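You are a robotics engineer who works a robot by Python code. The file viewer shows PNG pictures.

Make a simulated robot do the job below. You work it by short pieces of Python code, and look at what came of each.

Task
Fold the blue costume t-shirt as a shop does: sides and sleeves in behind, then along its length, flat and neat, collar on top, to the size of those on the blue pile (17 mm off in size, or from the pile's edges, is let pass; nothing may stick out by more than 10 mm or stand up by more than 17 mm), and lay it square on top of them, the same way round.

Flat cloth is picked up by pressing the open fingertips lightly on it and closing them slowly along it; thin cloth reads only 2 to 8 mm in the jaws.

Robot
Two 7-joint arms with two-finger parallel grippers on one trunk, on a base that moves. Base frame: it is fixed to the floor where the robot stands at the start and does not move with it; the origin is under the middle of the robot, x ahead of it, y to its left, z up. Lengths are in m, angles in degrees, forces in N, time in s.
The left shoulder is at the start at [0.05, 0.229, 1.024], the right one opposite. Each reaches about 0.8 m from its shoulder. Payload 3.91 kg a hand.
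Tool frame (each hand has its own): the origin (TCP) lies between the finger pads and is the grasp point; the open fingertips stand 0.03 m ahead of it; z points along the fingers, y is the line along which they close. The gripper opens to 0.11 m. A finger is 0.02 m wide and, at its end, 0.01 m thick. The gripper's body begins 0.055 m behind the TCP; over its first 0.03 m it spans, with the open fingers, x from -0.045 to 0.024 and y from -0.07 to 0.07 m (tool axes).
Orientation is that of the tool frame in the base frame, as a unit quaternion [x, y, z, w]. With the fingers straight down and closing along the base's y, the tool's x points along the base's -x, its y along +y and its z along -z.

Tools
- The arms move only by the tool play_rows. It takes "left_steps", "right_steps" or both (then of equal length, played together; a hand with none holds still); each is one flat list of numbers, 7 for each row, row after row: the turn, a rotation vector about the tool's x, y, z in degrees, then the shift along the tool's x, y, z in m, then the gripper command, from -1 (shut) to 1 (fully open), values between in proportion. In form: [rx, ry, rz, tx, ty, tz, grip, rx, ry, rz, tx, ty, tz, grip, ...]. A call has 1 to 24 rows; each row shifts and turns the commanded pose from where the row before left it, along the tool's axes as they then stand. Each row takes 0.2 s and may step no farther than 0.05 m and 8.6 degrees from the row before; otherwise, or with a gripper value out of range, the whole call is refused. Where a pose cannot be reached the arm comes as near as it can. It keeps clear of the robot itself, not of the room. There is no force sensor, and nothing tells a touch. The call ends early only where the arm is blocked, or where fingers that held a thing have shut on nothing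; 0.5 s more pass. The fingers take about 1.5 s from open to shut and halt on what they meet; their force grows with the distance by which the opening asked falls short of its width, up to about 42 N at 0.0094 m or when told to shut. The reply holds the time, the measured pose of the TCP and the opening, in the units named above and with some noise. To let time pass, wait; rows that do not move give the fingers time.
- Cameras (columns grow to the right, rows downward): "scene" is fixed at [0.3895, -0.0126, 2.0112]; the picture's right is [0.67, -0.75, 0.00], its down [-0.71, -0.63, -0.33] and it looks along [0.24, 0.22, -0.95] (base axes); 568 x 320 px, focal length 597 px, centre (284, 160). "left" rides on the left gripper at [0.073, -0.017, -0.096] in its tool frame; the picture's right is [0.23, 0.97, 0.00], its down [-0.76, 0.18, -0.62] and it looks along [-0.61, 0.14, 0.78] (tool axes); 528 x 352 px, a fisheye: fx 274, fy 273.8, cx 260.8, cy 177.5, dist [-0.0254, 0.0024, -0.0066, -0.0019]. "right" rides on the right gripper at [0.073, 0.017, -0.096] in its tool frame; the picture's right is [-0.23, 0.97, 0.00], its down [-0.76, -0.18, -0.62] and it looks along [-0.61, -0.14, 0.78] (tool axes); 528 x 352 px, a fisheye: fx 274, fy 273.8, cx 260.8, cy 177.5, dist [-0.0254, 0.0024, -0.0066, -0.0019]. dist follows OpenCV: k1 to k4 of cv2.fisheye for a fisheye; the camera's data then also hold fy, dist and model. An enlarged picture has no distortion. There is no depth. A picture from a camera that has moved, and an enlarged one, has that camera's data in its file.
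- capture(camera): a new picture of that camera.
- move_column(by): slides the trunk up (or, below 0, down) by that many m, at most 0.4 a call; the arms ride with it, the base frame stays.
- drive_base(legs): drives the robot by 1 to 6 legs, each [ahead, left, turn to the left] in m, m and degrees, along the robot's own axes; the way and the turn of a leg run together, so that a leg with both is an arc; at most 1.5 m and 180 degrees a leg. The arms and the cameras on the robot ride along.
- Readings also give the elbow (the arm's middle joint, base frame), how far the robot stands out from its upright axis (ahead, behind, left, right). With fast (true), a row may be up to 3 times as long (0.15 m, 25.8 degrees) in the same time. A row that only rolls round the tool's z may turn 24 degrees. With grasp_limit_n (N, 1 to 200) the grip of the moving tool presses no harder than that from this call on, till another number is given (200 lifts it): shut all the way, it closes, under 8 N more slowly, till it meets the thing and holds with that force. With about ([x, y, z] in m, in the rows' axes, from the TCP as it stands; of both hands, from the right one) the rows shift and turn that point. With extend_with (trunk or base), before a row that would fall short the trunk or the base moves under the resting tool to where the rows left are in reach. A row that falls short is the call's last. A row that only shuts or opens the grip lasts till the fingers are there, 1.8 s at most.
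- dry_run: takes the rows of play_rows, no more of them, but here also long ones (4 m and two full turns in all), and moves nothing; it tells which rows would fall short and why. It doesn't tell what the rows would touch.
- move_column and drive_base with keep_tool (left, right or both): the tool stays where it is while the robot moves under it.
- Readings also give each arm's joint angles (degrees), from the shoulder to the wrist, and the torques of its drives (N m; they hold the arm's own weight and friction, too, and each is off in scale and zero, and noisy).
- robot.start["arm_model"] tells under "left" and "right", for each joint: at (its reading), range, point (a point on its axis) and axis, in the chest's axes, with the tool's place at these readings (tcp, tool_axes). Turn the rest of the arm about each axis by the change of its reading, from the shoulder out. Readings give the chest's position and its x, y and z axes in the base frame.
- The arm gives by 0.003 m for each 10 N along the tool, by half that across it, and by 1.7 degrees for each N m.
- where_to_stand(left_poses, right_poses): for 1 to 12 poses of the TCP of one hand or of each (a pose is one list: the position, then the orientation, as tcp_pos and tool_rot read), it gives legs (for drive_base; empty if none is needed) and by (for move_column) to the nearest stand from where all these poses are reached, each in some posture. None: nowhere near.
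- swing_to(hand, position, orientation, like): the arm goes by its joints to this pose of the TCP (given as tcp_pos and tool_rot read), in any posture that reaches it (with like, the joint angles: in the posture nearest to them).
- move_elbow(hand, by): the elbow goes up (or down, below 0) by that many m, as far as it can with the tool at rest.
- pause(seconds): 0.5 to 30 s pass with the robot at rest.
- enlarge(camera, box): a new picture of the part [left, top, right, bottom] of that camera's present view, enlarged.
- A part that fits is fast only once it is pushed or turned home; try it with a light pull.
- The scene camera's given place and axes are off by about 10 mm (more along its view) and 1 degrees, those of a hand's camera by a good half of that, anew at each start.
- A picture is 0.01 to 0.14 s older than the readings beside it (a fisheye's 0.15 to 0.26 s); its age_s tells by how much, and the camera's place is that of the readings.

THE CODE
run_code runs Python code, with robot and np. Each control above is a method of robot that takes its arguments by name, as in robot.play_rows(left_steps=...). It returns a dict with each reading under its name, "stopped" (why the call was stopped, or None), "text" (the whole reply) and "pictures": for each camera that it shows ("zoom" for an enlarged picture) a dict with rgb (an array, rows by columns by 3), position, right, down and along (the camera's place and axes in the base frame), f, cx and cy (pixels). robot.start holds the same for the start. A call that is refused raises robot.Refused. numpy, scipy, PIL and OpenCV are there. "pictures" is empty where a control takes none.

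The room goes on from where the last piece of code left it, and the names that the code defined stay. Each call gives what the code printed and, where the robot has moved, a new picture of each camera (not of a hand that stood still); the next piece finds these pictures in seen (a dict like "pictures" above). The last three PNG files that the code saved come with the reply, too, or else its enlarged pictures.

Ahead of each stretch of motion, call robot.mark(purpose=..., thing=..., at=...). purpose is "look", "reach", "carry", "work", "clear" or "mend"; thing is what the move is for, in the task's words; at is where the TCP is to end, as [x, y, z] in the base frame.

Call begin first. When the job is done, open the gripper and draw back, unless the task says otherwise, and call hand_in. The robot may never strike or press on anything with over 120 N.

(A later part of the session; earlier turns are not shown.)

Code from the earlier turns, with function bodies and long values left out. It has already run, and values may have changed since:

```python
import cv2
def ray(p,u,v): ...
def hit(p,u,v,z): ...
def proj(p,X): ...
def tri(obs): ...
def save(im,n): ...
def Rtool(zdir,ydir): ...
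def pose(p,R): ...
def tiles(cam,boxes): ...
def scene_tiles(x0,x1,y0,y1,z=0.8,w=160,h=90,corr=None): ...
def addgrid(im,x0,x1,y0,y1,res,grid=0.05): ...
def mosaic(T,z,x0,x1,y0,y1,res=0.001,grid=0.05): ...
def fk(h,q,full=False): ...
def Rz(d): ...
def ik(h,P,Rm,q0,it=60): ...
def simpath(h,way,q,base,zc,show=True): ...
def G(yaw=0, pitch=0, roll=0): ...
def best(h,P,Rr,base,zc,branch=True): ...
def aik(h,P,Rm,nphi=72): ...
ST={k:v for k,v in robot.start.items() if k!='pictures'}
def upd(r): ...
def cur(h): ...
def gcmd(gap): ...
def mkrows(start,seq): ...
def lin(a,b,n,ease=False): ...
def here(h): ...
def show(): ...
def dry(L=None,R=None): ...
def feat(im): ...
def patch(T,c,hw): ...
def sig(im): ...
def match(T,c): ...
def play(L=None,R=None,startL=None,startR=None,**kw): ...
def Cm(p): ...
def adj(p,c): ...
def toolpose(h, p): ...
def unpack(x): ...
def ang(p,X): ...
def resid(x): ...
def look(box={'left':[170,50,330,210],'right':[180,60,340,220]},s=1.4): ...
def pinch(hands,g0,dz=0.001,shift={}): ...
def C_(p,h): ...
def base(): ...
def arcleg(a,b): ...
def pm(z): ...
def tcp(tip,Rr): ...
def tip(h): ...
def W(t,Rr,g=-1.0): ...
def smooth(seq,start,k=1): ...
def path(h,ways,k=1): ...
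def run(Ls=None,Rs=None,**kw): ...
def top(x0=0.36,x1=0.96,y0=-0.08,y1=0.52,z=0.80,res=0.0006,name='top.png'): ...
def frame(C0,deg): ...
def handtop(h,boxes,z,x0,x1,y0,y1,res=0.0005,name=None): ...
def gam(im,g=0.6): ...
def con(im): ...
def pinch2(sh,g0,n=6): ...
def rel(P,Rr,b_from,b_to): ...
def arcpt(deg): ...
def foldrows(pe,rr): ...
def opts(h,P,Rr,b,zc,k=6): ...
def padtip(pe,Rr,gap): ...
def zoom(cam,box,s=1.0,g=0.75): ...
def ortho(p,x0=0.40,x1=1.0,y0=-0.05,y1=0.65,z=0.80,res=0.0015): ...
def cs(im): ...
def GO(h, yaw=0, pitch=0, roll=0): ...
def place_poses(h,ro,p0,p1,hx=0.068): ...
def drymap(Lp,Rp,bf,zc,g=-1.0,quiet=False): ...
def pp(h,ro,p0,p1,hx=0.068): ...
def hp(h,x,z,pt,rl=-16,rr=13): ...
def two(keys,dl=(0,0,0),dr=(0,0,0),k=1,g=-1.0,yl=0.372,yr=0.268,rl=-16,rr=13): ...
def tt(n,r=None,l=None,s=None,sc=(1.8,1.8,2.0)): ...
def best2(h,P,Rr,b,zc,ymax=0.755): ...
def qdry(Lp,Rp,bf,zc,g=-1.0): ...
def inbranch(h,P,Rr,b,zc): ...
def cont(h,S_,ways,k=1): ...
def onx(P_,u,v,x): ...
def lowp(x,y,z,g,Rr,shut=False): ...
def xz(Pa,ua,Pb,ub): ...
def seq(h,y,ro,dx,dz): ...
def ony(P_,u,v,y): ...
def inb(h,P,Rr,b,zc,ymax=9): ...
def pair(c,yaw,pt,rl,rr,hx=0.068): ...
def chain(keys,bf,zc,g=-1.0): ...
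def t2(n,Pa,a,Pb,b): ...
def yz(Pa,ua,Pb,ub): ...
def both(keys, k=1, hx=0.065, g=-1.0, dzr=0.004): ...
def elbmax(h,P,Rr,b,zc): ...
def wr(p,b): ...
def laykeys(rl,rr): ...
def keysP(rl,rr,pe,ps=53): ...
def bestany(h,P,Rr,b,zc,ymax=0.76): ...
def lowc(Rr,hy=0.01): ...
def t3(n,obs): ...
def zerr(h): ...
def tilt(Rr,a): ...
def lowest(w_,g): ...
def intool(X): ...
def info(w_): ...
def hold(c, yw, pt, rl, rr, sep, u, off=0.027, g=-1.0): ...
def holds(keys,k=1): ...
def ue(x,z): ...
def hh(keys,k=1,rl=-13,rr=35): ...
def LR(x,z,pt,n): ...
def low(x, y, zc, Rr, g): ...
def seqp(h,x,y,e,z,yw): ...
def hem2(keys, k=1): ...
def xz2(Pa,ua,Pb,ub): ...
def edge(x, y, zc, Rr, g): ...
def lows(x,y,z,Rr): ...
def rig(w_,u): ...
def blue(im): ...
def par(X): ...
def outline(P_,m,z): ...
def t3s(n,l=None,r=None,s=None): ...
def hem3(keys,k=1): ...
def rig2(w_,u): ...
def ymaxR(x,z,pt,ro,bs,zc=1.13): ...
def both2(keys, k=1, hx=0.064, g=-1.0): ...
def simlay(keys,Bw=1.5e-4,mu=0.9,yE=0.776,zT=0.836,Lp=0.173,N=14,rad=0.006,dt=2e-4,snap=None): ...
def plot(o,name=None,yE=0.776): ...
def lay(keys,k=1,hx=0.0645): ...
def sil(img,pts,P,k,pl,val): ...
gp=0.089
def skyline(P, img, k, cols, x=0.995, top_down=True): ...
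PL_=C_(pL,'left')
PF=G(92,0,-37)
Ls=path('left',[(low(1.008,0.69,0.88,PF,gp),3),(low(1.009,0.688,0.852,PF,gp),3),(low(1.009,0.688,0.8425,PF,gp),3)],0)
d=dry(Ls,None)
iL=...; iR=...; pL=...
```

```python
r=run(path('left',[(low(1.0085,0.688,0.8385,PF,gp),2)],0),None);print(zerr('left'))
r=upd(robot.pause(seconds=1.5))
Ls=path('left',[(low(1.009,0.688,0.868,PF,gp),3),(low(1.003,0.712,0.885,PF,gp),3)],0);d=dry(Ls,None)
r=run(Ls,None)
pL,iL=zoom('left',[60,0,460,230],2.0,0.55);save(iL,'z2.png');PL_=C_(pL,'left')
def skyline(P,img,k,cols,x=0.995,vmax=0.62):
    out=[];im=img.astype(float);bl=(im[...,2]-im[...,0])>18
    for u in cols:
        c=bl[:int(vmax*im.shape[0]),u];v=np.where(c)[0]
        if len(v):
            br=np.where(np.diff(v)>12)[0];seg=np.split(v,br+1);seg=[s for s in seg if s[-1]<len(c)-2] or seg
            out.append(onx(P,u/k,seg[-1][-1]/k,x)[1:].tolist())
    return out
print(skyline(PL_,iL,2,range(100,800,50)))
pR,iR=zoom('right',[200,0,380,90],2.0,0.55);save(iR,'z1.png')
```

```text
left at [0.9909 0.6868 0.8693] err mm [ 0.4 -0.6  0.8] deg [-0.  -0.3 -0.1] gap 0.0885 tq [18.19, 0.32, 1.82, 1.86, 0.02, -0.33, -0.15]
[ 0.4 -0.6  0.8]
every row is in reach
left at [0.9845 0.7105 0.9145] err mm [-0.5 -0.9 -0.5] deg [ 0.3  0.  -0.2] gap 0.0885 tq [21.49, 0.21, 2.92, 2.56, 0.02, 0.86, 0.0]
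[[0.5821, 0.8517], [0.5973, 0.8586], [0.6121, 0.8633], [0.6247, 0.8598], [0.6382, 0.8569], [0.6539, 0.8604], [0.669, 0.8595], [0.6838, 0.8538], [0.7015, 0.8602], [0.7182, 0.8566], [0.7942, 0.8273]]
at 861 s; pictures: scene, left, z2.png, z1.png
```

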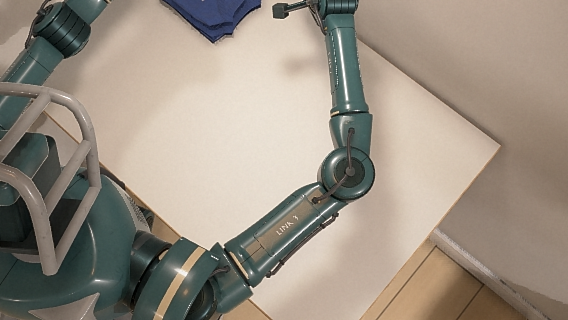

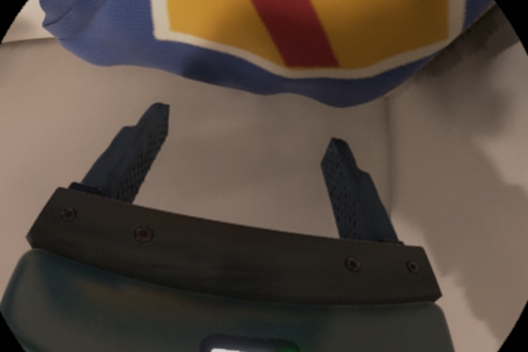

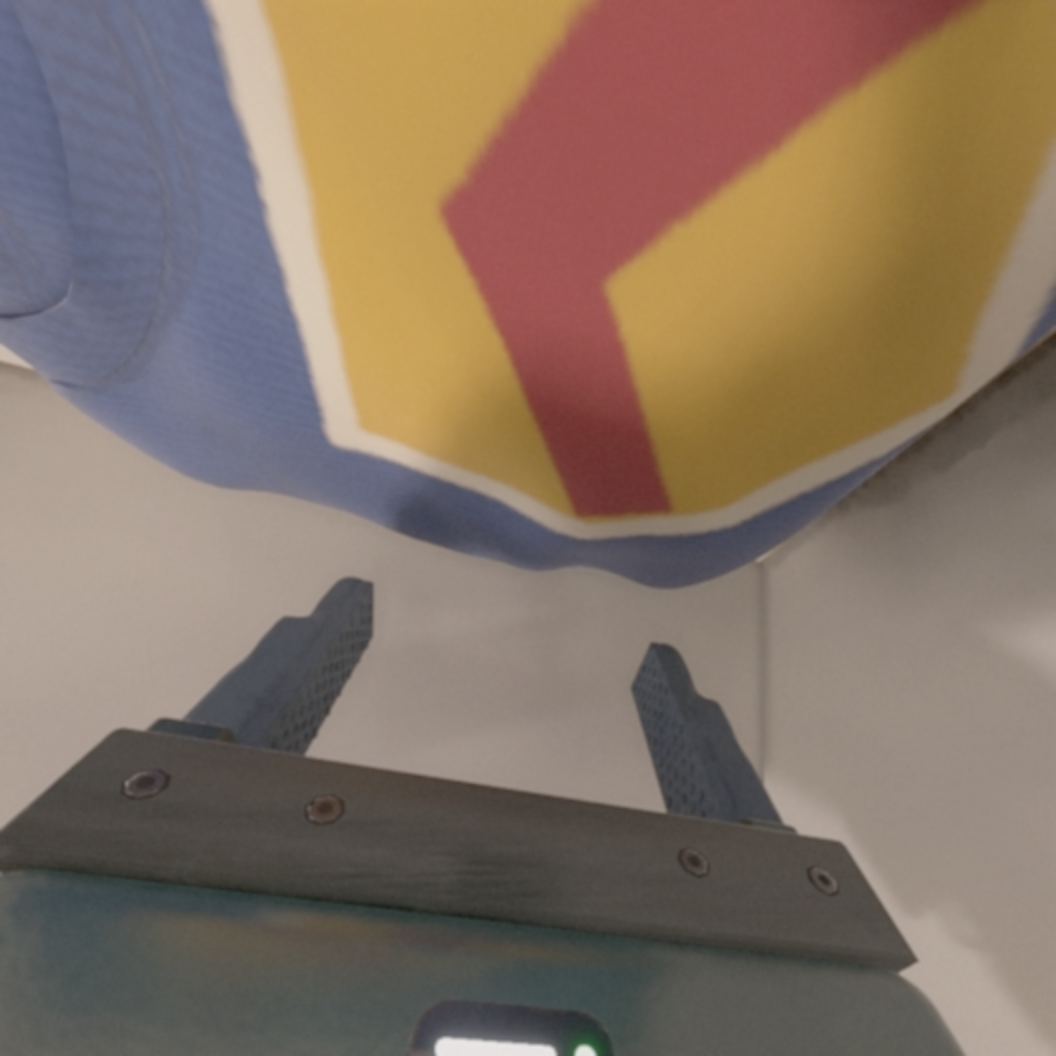

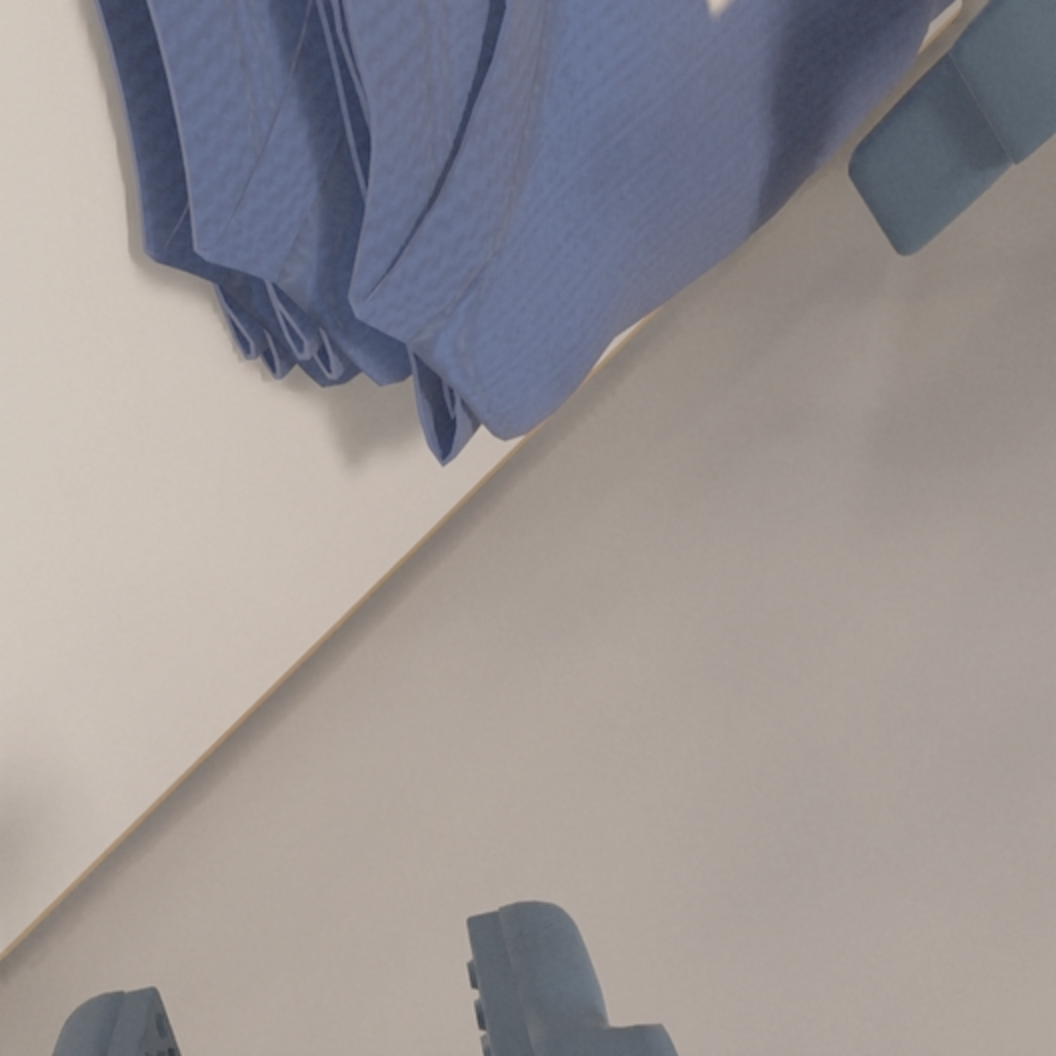

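```python
print([onx(PL_,u/2,v/2,0.995)[1:].tolist() for u,v in [(140,450),(230,488),(320,503),(400,530),(470,553),(540,568),(585,566),(670,587),(720,574),(760,555)]])
p3,i3=zoom('scene',[140,0,290,80],2.0,0.55);save(i3,'z3.png');PS2=C_(p3,'scene')
PR2=C_(pR,'right')
for n,a,b_,z in (('pile tip',(205,275),(195,252),0.821),('pile sh',(388,400),(383,383),0.827),('pk tip',(342,270),(352,305),0.843),('pk hem',(458,463),(443,463),0.849),('pk sh',(510,414),(503,438),0.858)):
    print(n,hit(PR2,a[0]/2,a[1]/2,z).round(4),hit(PR2,b_[0]/2,b_[1]/2,z).round(4))
```

```text
[[0.5952, 0.8601], [0.6207, 0.8651], [0.6455, 0.8627], [0.6702, 0.8652], [0.6927, 0.8672], [0.716, 0.8664], [0.7312, 0.8615], [0.7627, 0.8614], [0.7821, 0.8511], [0.7986, 0.8385]]
pile tip [0.9648 0.5606 0.821 ] [0.961  0.5603 0.821 ]
pile sh [1.0018 0.587  0.827 ] [0.9985 0.587  0.827 ]
pk tip [0.9704 0.5731 0.843 ] [0.9759 0.5729 0.843 ]
pk hem [1.0091 0.5818 0.849 ] [1.0069 0.5782 0.849 ]
pk sh [1.0036 0.5896 0.858 ] [1.0063 0.5865 0.858 ]
at 861 s; pictures: z3.png
```

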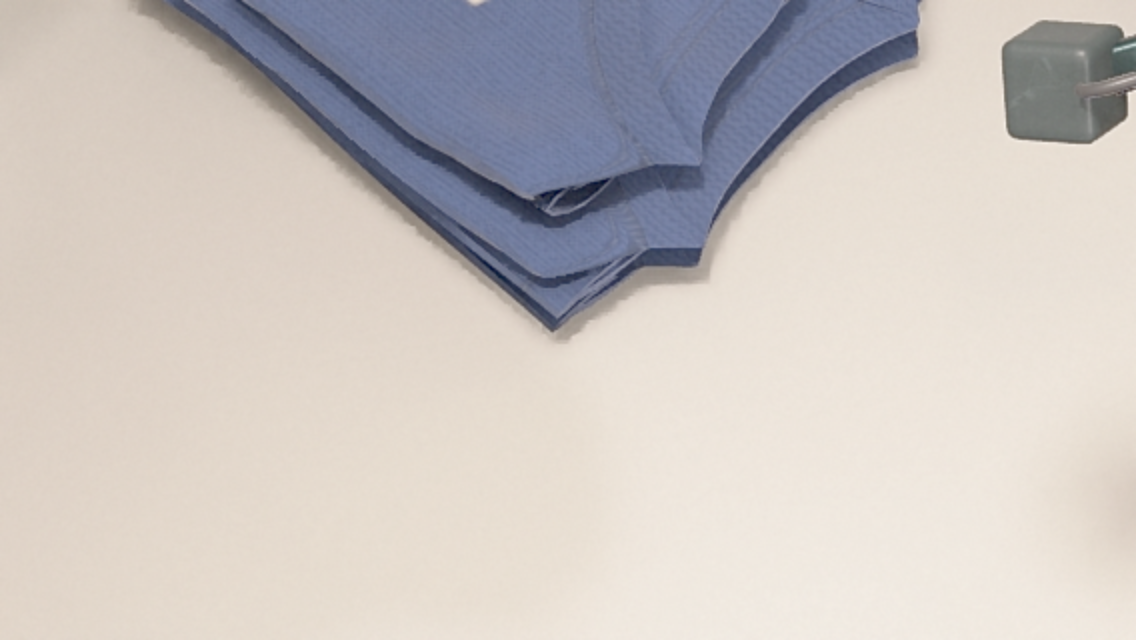

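```python
print(tip('left'), tip('right'), base())
p1,i1=zoom('scene',[140,0,290,80],2,1.0)
print(i1.shape if hasattr(i1,'shape') else i1.size)
```

```text
[1.00253522 0.71116481 0.89053567] [0.97369916 0.44749091 0.96576159] [ 0.2813      0.3825     13.25659645]
(640, 1136, 3)
at 861 s; pictures: 2670_zoom.png
```

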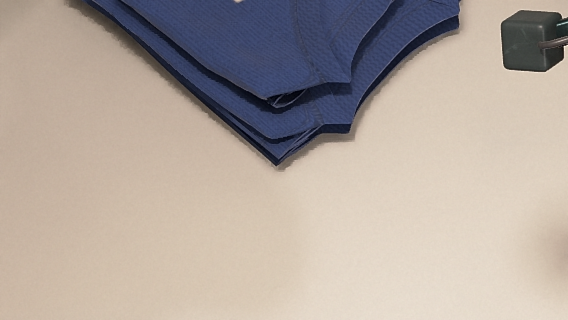

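```python
pl=robot.capture(camera='left')['pictures']['left']; pr=robot.capture(camera='right')['pictures']['right']
g=lambda im:(255*(im/255.)**0.7).astype(np.uint8)
save(cv2.resize(g(pl['rgb']),None,fx=2,fy=2),'l.png'); save(cv2.resize(g(pr['rgb']),None,fx=2,fy=2),'r.png')
ps,si=zoom('scene',[170,0,280,62],2,0.7); save(si,'s.png')
print(pl['position'],pr['position'])
```

```text
[0.869  0.6898 0.9467] [0.8663 0.4101 1.0583]
at 861 s; pictures: l.png, r.png, s.png
```

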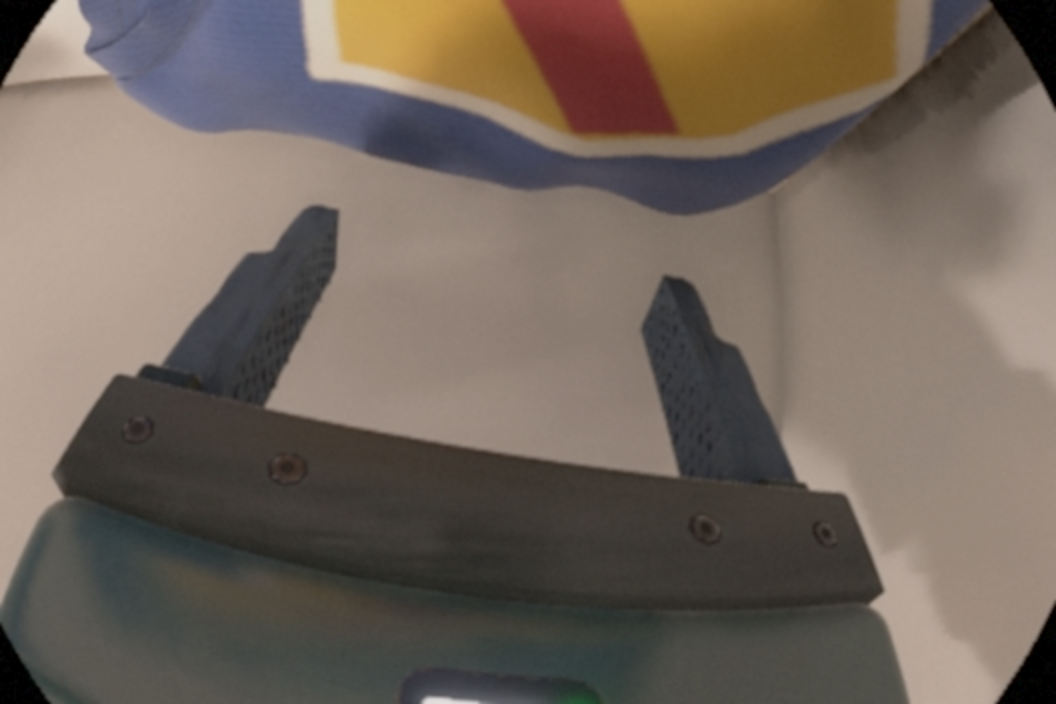

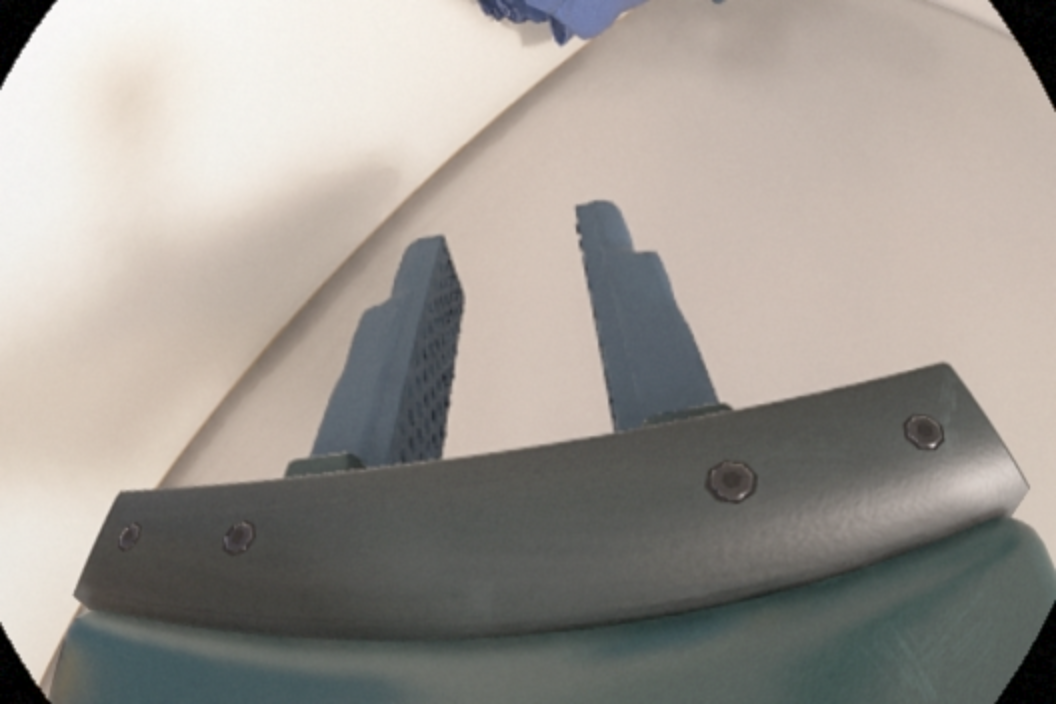

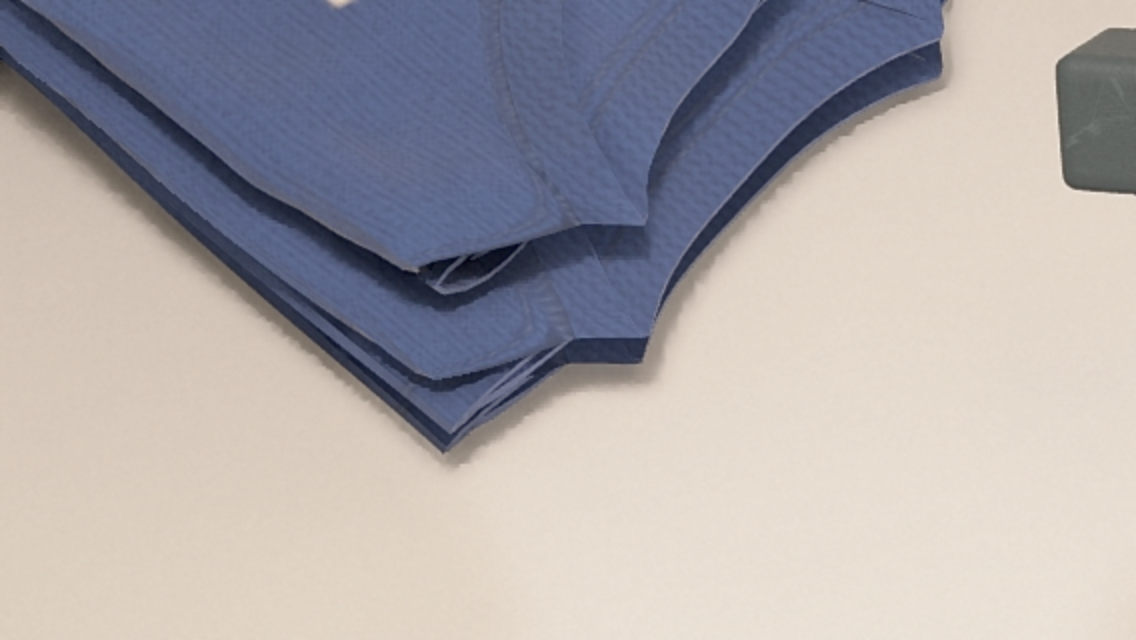

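```python
PS=C_(ps,'scene')
for n,(u,v),zs in [('pile tip',(648,337),[0.833,0.836]),('pile shoulder',(432,380),[0.833,0.836]),('pile hemcorner',(448,432),[0.818,0.822]),('pile bot corner',(443,452),[0.7965,0.80]),('pk tip',(645,225),[0.848,0.852,0.856]),('pk shoulder',(415,270),[0.85,0.855,0.86]),('pk hem',(443,293),[0.84,0.845]),
  ('pile side',(0,20),[0.833]),('pile side2',(230,222),[0.833]),('pk side',(40,0),[0.85,0.855]),('pk side2',(260,188),[0.85,0.855])]:
    print(n,[hit(PS,u/2,v/2,z).round(4) for z in zs])
pz,zi=zoom('right',[225,0,335,60],2,0.6); save(zi,'rz.png'); print(zi.shape)
pz2,zi2=zoom('left',[20,0,200,120],2,0.6); save(zi2,'lz.png')
```

```text
pile tip [array([0.8537, 0.549 , 0.833 ]), array([0.8526, 0.5475, 0.836 ])]
pile shoulder [array([0.8151, 0.5765, 0.833 ]), array([0.814, 0.575, 0.836])]
pile hemcorner [array([0.8134, 0.5724, 0.818 ]), array([0.812 , 0.5705, 0.822 ])]
pile bot corner [array([0.8165, 0.5803, 0.7965]), array([0.8153, 0.5786, 0.8   ])]
pk tip [array([0.8676, 0.5612, 0.848 ]), array([0.8659, 0.5592, 0.852 ]), array([0.8643, 0.5572, 0.856 ])]
pk shoulder [array([0.826 , 0.5894, 0.85  ]), array([0.8242, 0.5868, 0.855 ]), array([0.8223, 0.5842, 0.86  ])]
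pk hem [array([0.8296, 0.5861, 0.84  ]), array([0.8278, 0.5835, 0.845 ])]
pile side [array([0.8171, 0.7105, 0.833 ])]
pile side2 [array([0.8142, 0.6366, 0.833 ])]
pk side [array([0.8204, 0.6972, 0.85  ]), array([0.8186, 0.6941, 0.855 ])]
pk side2 [array([0.8185, 0.6283, 0.85  ]), array([0.8167, 0.6256, 0.855 ])]
(1056, 1056, 3)
at 861 s; pictures: rz.png, lz.png
```

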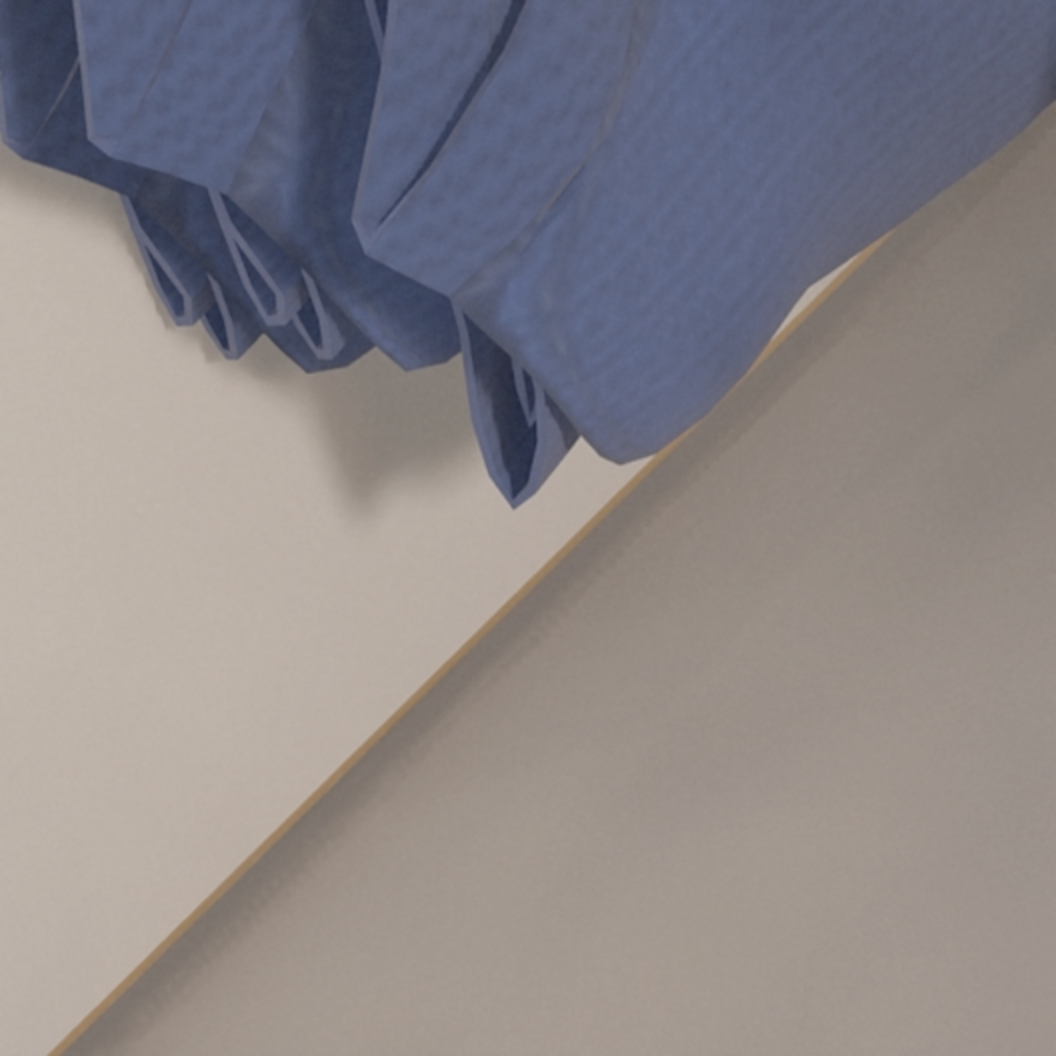

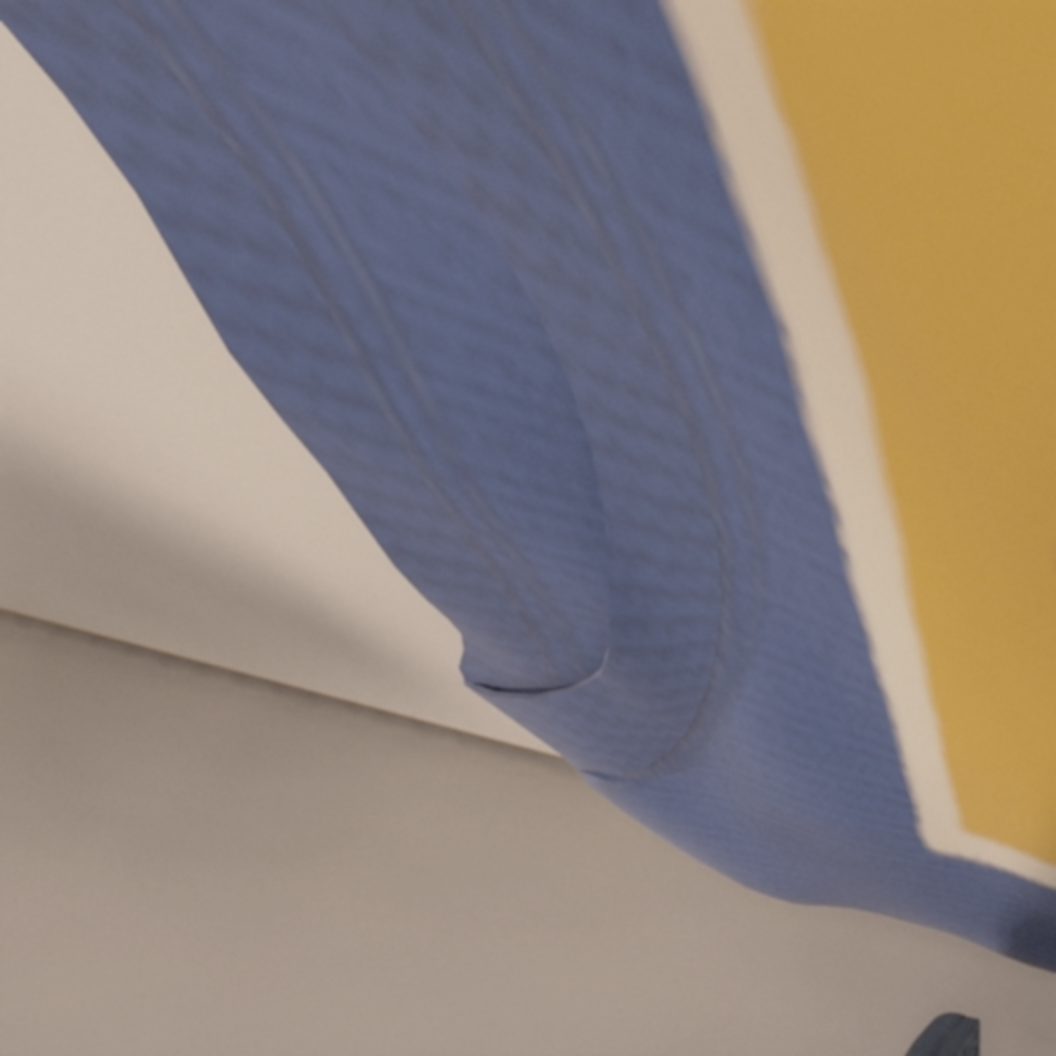

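```python
# keep low view of far edge for silhouette
pl0=C_(pl,'left'); pr0=C_(pr,'right')
zl0=[zoom('left',b,1,1.0)[0] for b in ([60,0,220,130],[190,10,340,140],[320,0,480,130])]
zr0=[zoom('right',b,1,1.0)[0] for b in ([225,0,335,60],)]
Ls=path('left',[(W([0.975,0.70,0.99],G(92,0,-10),gp),5)],1)
d=dry(Ls,None); print(d['text'][:600])
```

```text
left hand would fall short: row 2, 3, 4, 5 (row 2: the arm is stretched; short by 0.02 m and 5.0 degrees; no clear posture reaches the last pose from here; it does with the base 0.1 m ahead and 0.0 to the left and the trunk moved by 0.15; with extend_with the robot looks for a place from which the rows are in reach)
left hand would fall short: row 2, 3, 4, 5 (row 2: the arm is stretched; short by 0.02 m and 5.0 degrees; no clear posture reaches the last pose from here; it does with the base 0.1 m ahead and 0.0 to the left and the trunk moved by 0.15; with extend_with the robot looks for a place from which the rows are in reach)
at 861 s; pictures: scene, 2677_zoom.png, 2678_zoom.png, 2679_zoom.png
```

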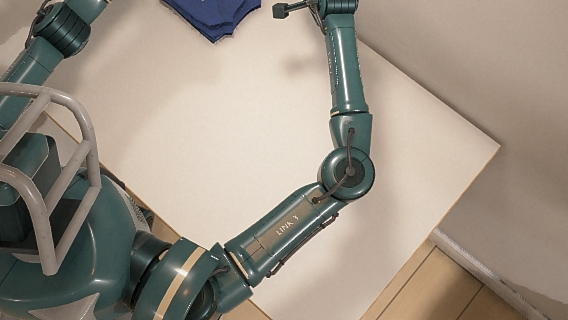

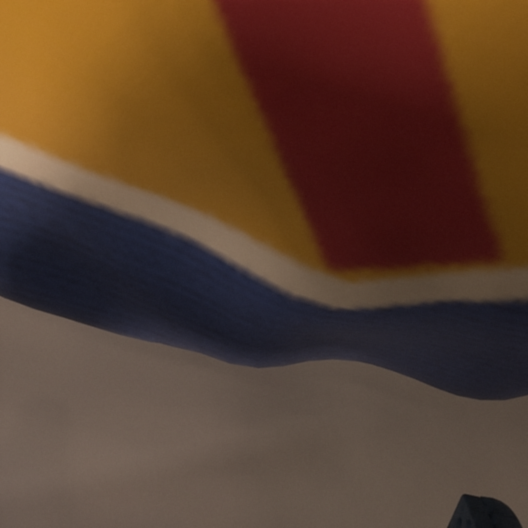

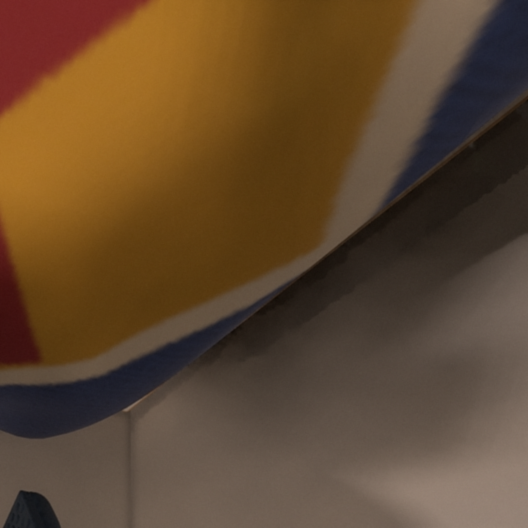

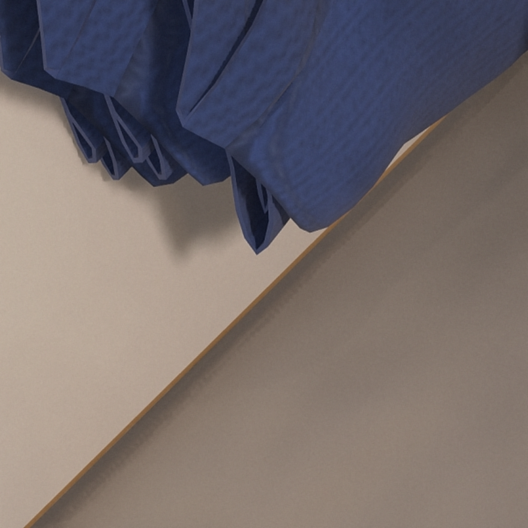

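```python
for t,R_ in [([0.93,0.69,0.97],G(92,0,-10)),([0.92,0.68,0.98],G(92,0,-8)),([0.90,0.68,0.97],G(92,0,-3)),([0.88,0.67,0.97],G(92,0,0))]:
    Ls=path('left',[(W(t,R_,gp),6)],1)
    print(t); d=dry(Ls,None)
```

```text
[0.93, 0.69, 0.97]
left hand would fall short: row 4, 5, 6 (row 4: the arm is stretched; short by 0.017 m and 4.0 degrees; no clear posture reaches the last pose from here; it does with the base 0.1 m ahead and 0.0 to the left; it does with the tool turned by [22.0, -20.0, 4.0] degrees about the base axes; with extend_with the robot looks for a place from which the rows are in reach)
[0.92, 0.68, 0.98]
left hand would fall short: row 4, 5, 6 (row 4: the arm is stretched; short by 0.019 m and 5.0 degrees; no clear posture reaches the last pose from here; it does with the base 0.1 m ahead and 0.0 to the left; it does with the tool turned by [22.0, -20.0, 3.0] degrees about the base axes; with extend_with the robot looks for a place from which the rows are in reach)
[0.9, 0.68, 0.97]
left hand would fall short: row 4, 5, 6 (row 4: the arm is stretched; short by 0.01 m and 3.0 degrees; no clear posture reaches the last pose from here; it does with the base 0.1 m ahead and 0.0 to the left; it does with the tool turned by [22.0, -20.0, 1.0] degrees about the base axes; with extend_with the robot looks for a place from which the rows are in reach)
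[0.88, 0.67, 0.97]
left hand would fall short: row 5, 6 (row 5: joint 4 at its end (1 is at the shoulder); short by 0.011 m and 3.0 degrees; the last pose is in reach with the trunk moved by 0.05 m; with extend_with the robot looks for a place from which the rows are in reach)
at 861 s; pictures: scene
```

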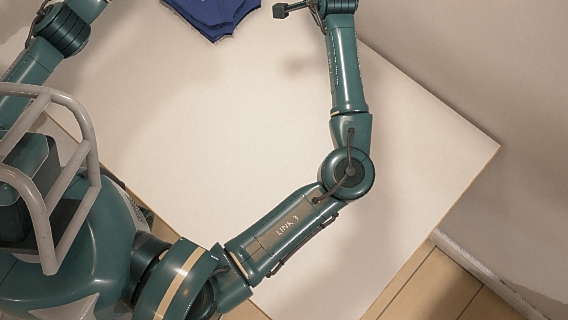

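```python
import io,contextlib
def qdry(L=None,R=None):
    with contextlib.redirect_stdout(io.StringIO()): d=dry(L,R)
    return 'every row' in d['text'],d['text']
camL=np.array([0.073,-0.017,-0.096]); camR=np.array([0.073,0.017,-0.096])
def campose(h,w):
    p,R_,_=w; M=R_.as_matrix() if hasattr(R_,'as_matrix') else R_
    c=p+M@(camL if h=='left' else camR)
    al=M@np.array([-0.61,0.14 if h=='left' else -0.14,0.78])
    return c,al
for t,R_ in [([0.95,0.70,0.97],(92,14,-20)),([0.93,0.70,0.98],(92,14,-15)),([0.91,0.70,0.98],(92,14,-10)),([0.89,0.70,0.98],(92,14,-5)),([0.86,0.69,0.98],(92,14,0)),([0.86,0.67,0.96],(92,0,0))]:
    w=W(t,G(*R_),gp); ok,tx=qdry(path('left',[(w,6)],1))
    print(t,R_,ok,[a.round(3) for a in campose('left',w)], '' if ok else tx[:110])
```

```text
[0.95, 0.7, 0.97] (92, 14, -20) True [array([0.84 , 0.657, 1.057]), array([ 0.83 ,  0.292, -0.475])] 
[0.93, 0.7, 0.98] (92, 14, -15) True [array([0.828, 0.655, 1.076]), array([ 0.781,  0.307, -0.544])] 
[0.91, 0.7, 0.98] (92, 14, -10) False [array([0.818, 0.653, 1.084]), array([ 0.725,  0.322, -0.609])] left hand would fall short: row 6 (row 6: the arm is stretched; short by 0.005 m and 1.0 degrees; the last pos
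[0.89, 0.7, 0.98] (92, 14, -5) False [array([0.808, 0.652, 1.092]), array([ 0.664,  0.334, -0.668])] left hand would fall short: row 6 (row 6: the arm is stretched; short by 0.005 m and 1.0 degrees; the last pos
[0.86, 0.69, 0.98] (92, 14, 0) True [array([0.789, 0.641, 1.098]), array([ 0.598,  0.346, -0.723])] 
[0.86, 0.67, 0.96] (92, 0, 0) True [array([0.788, 0.65 , 1.086]), array([ 0.605,  0.161, -0.78 ])]
at 861 s; pictures: scene
```

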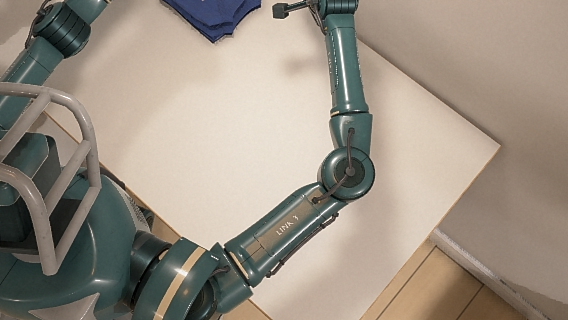

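```python
w=W([0.86,0.67,0.965],G(92,2,0),gp)
w1=W([0.97,0.705,0.935],G(92,1,-30),gp)
Ls=path('left',[(w1,2),(w,5)],1)
ok,tx=qdry(Ls); print(ok,tx[:200])
if ok:
    robot.mark(purpose='clear',thing='blue costume t-shirt',at=list(map(float,w[0])))
    r=run(Ls,None); print(r['stopped']); show()
pl=robot.capture(camera='left')['pictures']['left']
save(cv2.resize(g(pl['rgb']),None,fx=2,fy=2),'l.png')
```

```text
True every row is in reach
left at [0.86   0.6689 0.9945] err mm [-0.  -0.1 -0.5] deg [-0.1  0.3 -0. ] gap 0.0597 tq [20.75, 0.15, 2.65, 1.78, 0.04, 0.1, -0.07]
None
left [0.86, 0.6689, 0.9945] [-0.017, 1.0, 0.017, -0.003] gap 0.0597 q [94.2, 2.6, -52.0, 29.0, 55.2, -111.9, 9.4] tq [20.75, 0.15, 2.65, 1.78, 0.04, 0.1, -0.07] elb [0.578, 0.686, 1.0858]
right [0.9639, 0.4303, 0.9881] [0.122, 0.927, 0.33, 0.131] gap 0.0312 q [94.7, 26.9, -82.5, 60.7, -80.7, 60.0, -119.6] tq [11.02, 0.27, 3.82, -0.29, 0.35, -0.57, -0.15] elb [0.6871, 0.1171, 1.0771]
base [0.2809, 0.3801, 13.2] chest [0.2813, 0.3825, 1.0506] out [0.7, 0.3, 0.3, 0.42] t 862.8
at 863 s; pictures: scene, left, l.png
```

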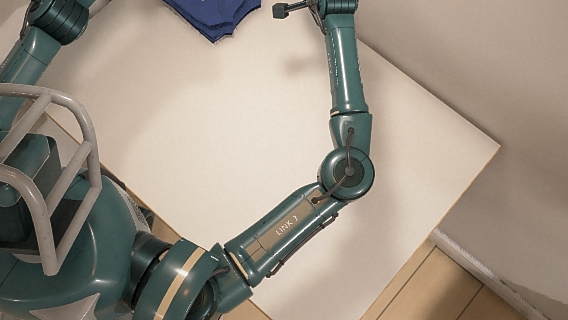

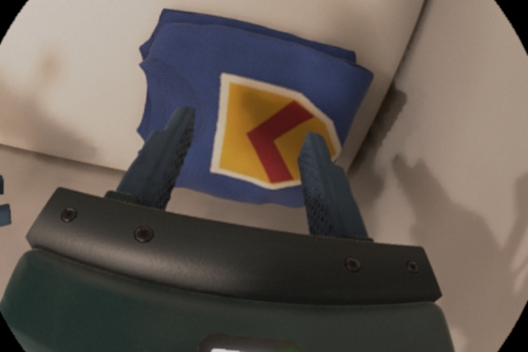

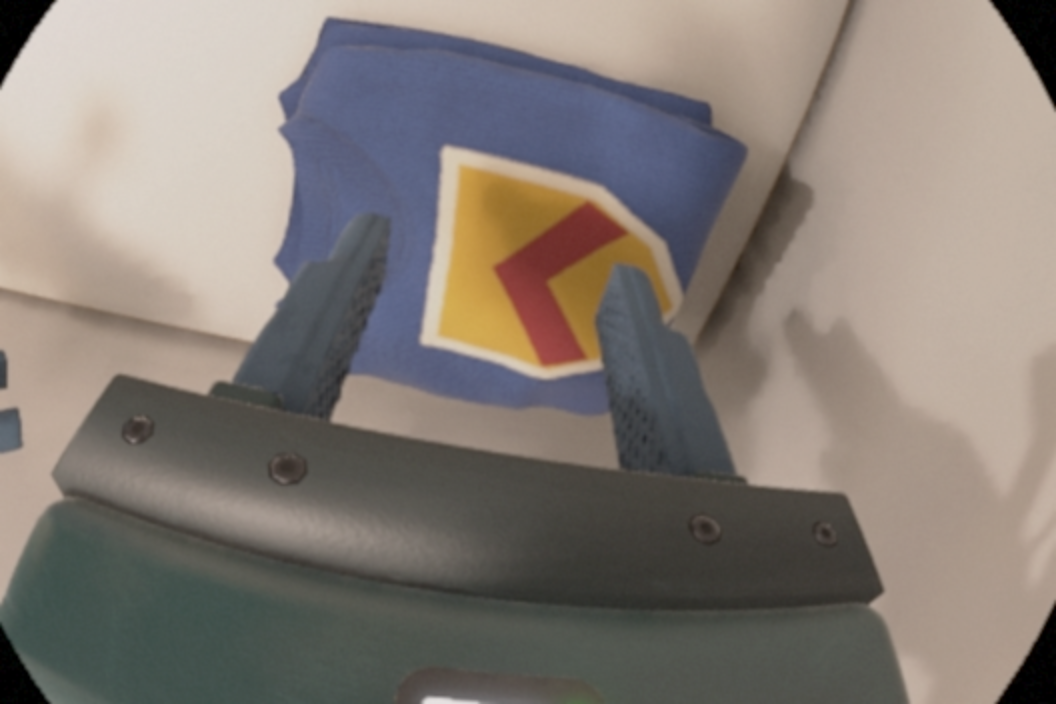

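```python
pa,ia=zoom('left',[120,0,260,140],2,0.65); save(ia,'a.png')
pb,ib=zoom('left',[250,20,390,160],2,0.65); save(ib,'b.png')
pc,ic=zoom('left',[170,100,330,230],2,0.65); save(ic,'c.png')
PA,PB,PC=[C_(p,'left') for p in (pa,pb,pc)]
print(PA['position'])
```

```text
[0.78735054 0.65324688 1.09361738]
at 863 s; pictures: a.png, b.png, c.png
```

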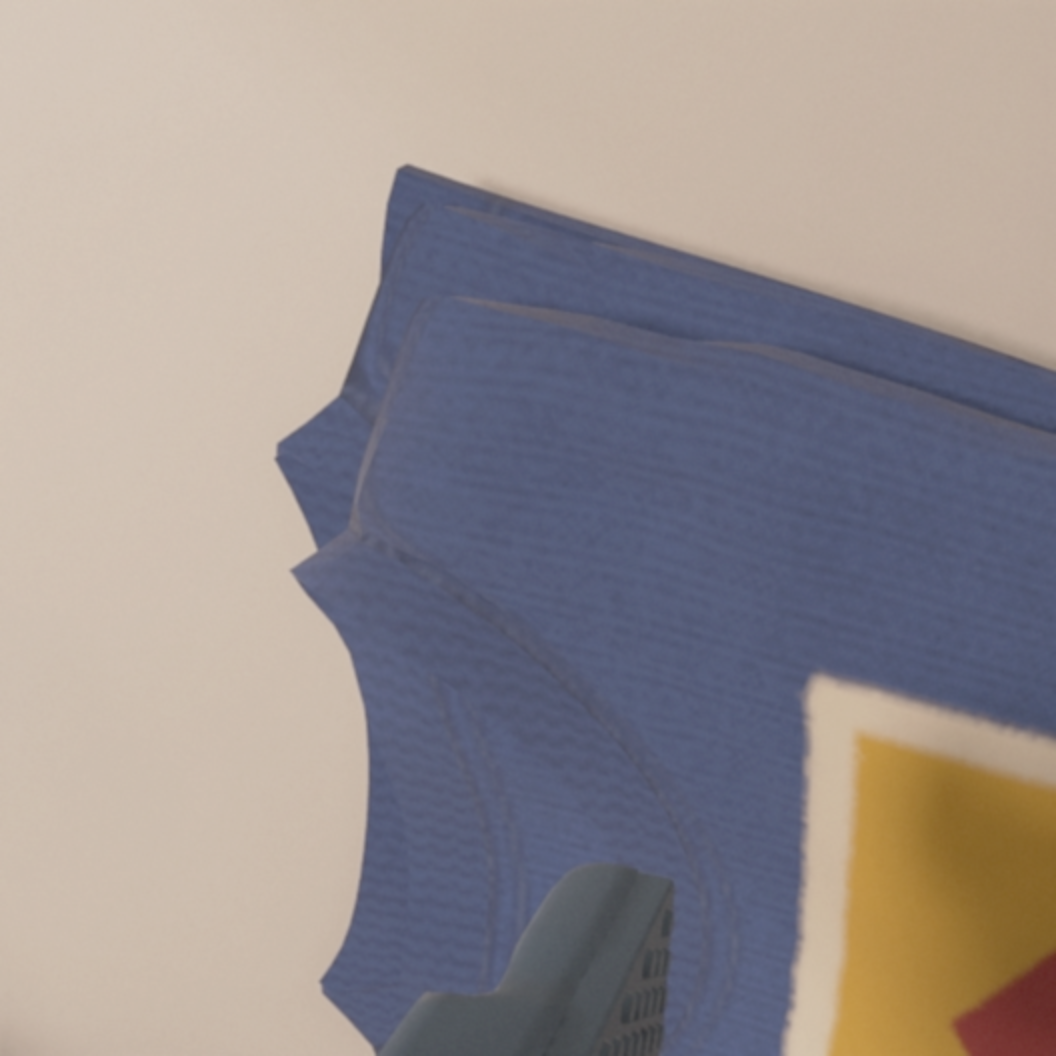

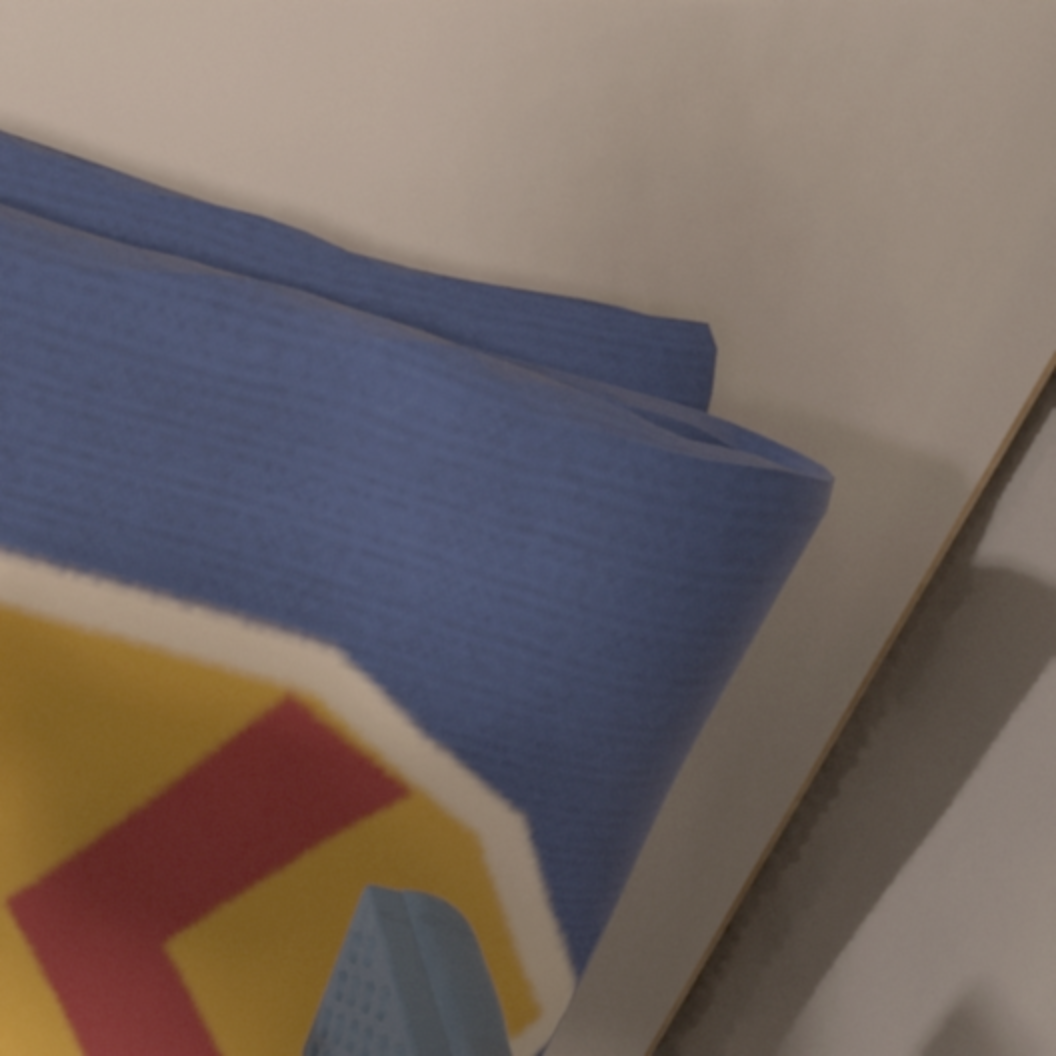

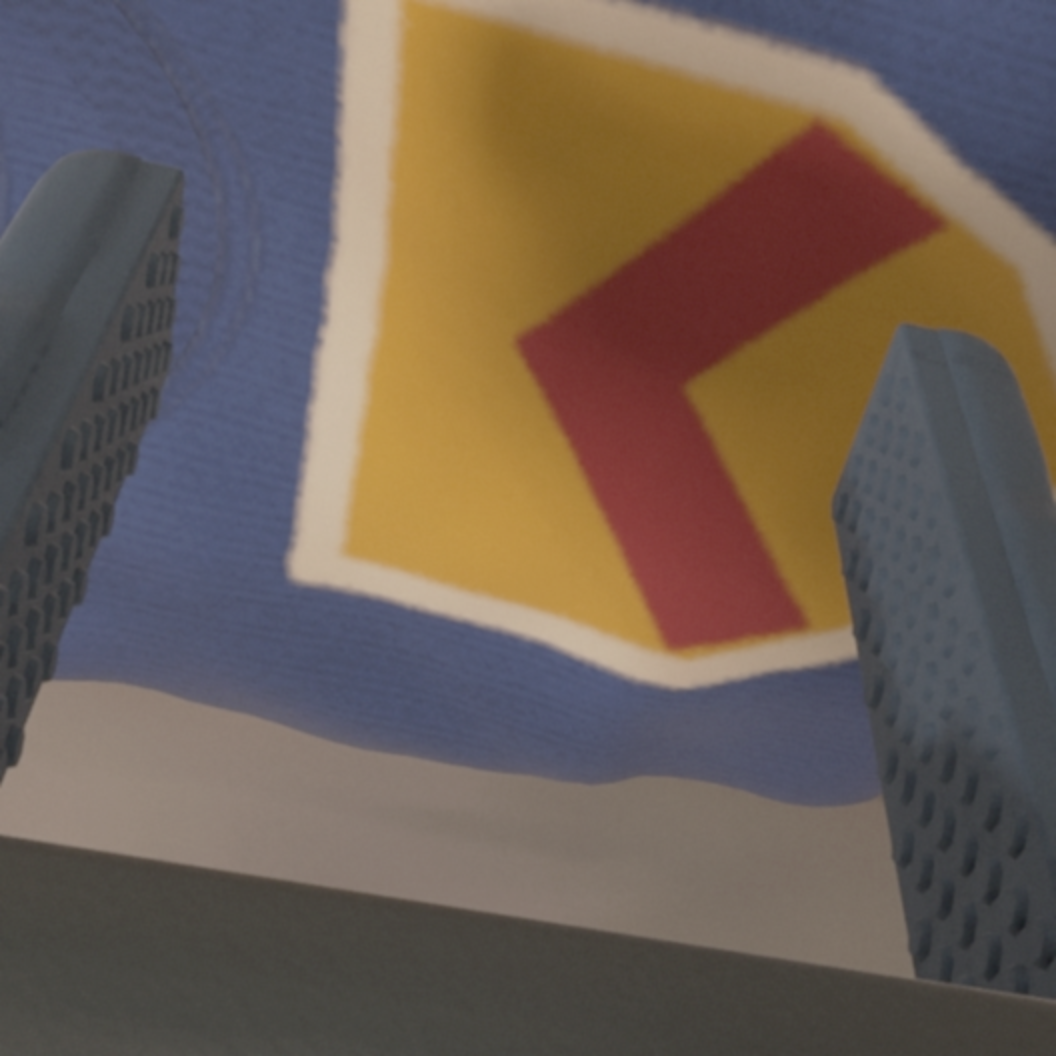

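```python
def hh(n,P_,uv,zs): print(n,[hit(P_,uv[0]/2,uv[1]/2,z).round(4).tolist() for z in zs])
hh('pile tip',PA,(277,458),[0.834]); hh('pile hem corner',PA,(405,166),[0.80,0.82]); hh('pile shoulder',PA,(428,203),[0.834])
hh('pile side',PA,(1050,372),[0.80,0.82,0.83]); hh('pile side',PB,(350,250),[0.80,0.82,0.83]); hh('pile foldcorner',PB,(710,324),[0.81,0.825,0.83])
t3('pk near tip',[(PA,(292,571),2),(PS,(645,225),2)])
hh('pk tip',PA,(292,571),[0.85,0.855]); hh('pk shoulder',PA,(432,296),[0.85,0.855]);hh('pk side',PA,(740,343),[0.85]);hh('pk side',PA,(1050,432),[0.85]);hh('pk side',PB,(300,290),[0.85]);hh('pk side',PB,(600,383),[0.84,0.85]);hh('pk fold corner',PB,(832,480),[0.85,0.858])
hh('pk fold',PB,(690,750),[0.85,0.86]);hh('pk fold',PB,(560,1030),[0.85,0.86])
PZ=C_(pz,'right')
t3('pk far tip',[(PA,(322,985),2),(PZ,(353,217),2)])
t3('pk far tip b',[(PA,(324,992),2),(PZ,(367,252),2)])
hh('pile far tip',PZ,(88,140),[0.834,0.836])
# silhouettes
def sil(P_,blue=True):
    im=P_['rgb'].astype(float); m=(im[...,2]>im[...,0]*1.15)
    return m
for uv in [(60,682),(200,705),(350,745),(590,783),(660,776),(830,806)]:
    hh('far sil',PC,uv,[0.845,0.855,0.862])
```

```text
pile tip [[0.8575, 0.5563, 0.834]]
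pile hem corner [[0.8174, 0.5657, 0.8], [0.8154, 0.5717, 0.82]]
pile shoulder [[0.8175, 0.5791, 0.834]]
pile side [[0.8182, 0.675, 0.8], [0.8161, 0.6735, 0.82], [0.8151, 0.6728, 0.83]]
pile side [[0.8188, 0.7149, 0.8], [0.8166, 0.7107, 0.82], [0.8156, 0.7086, 0.83]]
pile foldcorner [[0.8127, 0.7735, 0.81], [0.8113, 0.7671, 0.825], [0.8109, 0.765, 0.83]]
pk near tip [0.8694 0.5623 0.8459] [array([ 0.5, -3. ]), array([ 1.4, -1.8])]
pk tip [[0.869, 0.5636, 0.85], [0.8674, 0.5655, 0.855]]
pk shoulder [[0.8265, 0.5843, 0.85], [0.8257, 0.5857, 0.855]]
pk side [[0.821, 0.6269, 0.85]]
pk side [[0.8204, 0.6734, 0.85]]
pk side [[0.8197, 0.6994, 0.85]]
pk side [[0.8213, 0.7487, 0.84], [0.82, 0.745, 0.85]]
pk fold corner [[0.8233, 0.7846, 0.85], [0.8221, 0.7803, 0.858]]
pk fold [[0.8672, 0.7849, 0.85], [0.8639, 0.7795, 0.86]]
pk fold [[0.9236, 0.7883, 0.85], [0.918, 0.7828, 0.86]]
pk far tip [0.9596 0.5638 0.8465] [array([ 0.1, 31.6]), array([-44.9, -55.1])]
pk far tip b [0.9622 0.5639 0.8463] [array([-0.2, 33.5]), array([-47.1, -57.9])]
pile far tip [[0.9562, 0.5518, 0.834], [0.9555, 0.5505, 0.836]]
far sil [[1.0183, 0.6149, 0.845], [1.009, 0.6165, 0.855], [1.0025, 0.6175, 0.862]]
far sil [[1.018, 0.6415, 0.845], [1.0087, 0.6419, 0.855], [1.0022, 0.6423, 0.862]]
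far sil [[1.0218, 0.6715, 0.845], [1.0123, 0.6707, 0.855], [1.0057, 0.6702, 0.862]]
far sil [[1.0209, 0.7206, 0.845], [1.0115, 0.7179, 0.855], [1.0049, 0.716, 0.862]]
far sil [[1.0157, 0.734, 0.845], [1.0065, 0.7308, 0.855], [1.0001, 0.7285, 0.862]]
far sil [[1.0158, 0.7709, 0.845], [1.0066, 0.7661, 0.855], [1.0002, 0.7628, 0.862]]
at 863 s; pictures: none, as the robot has not moved
```

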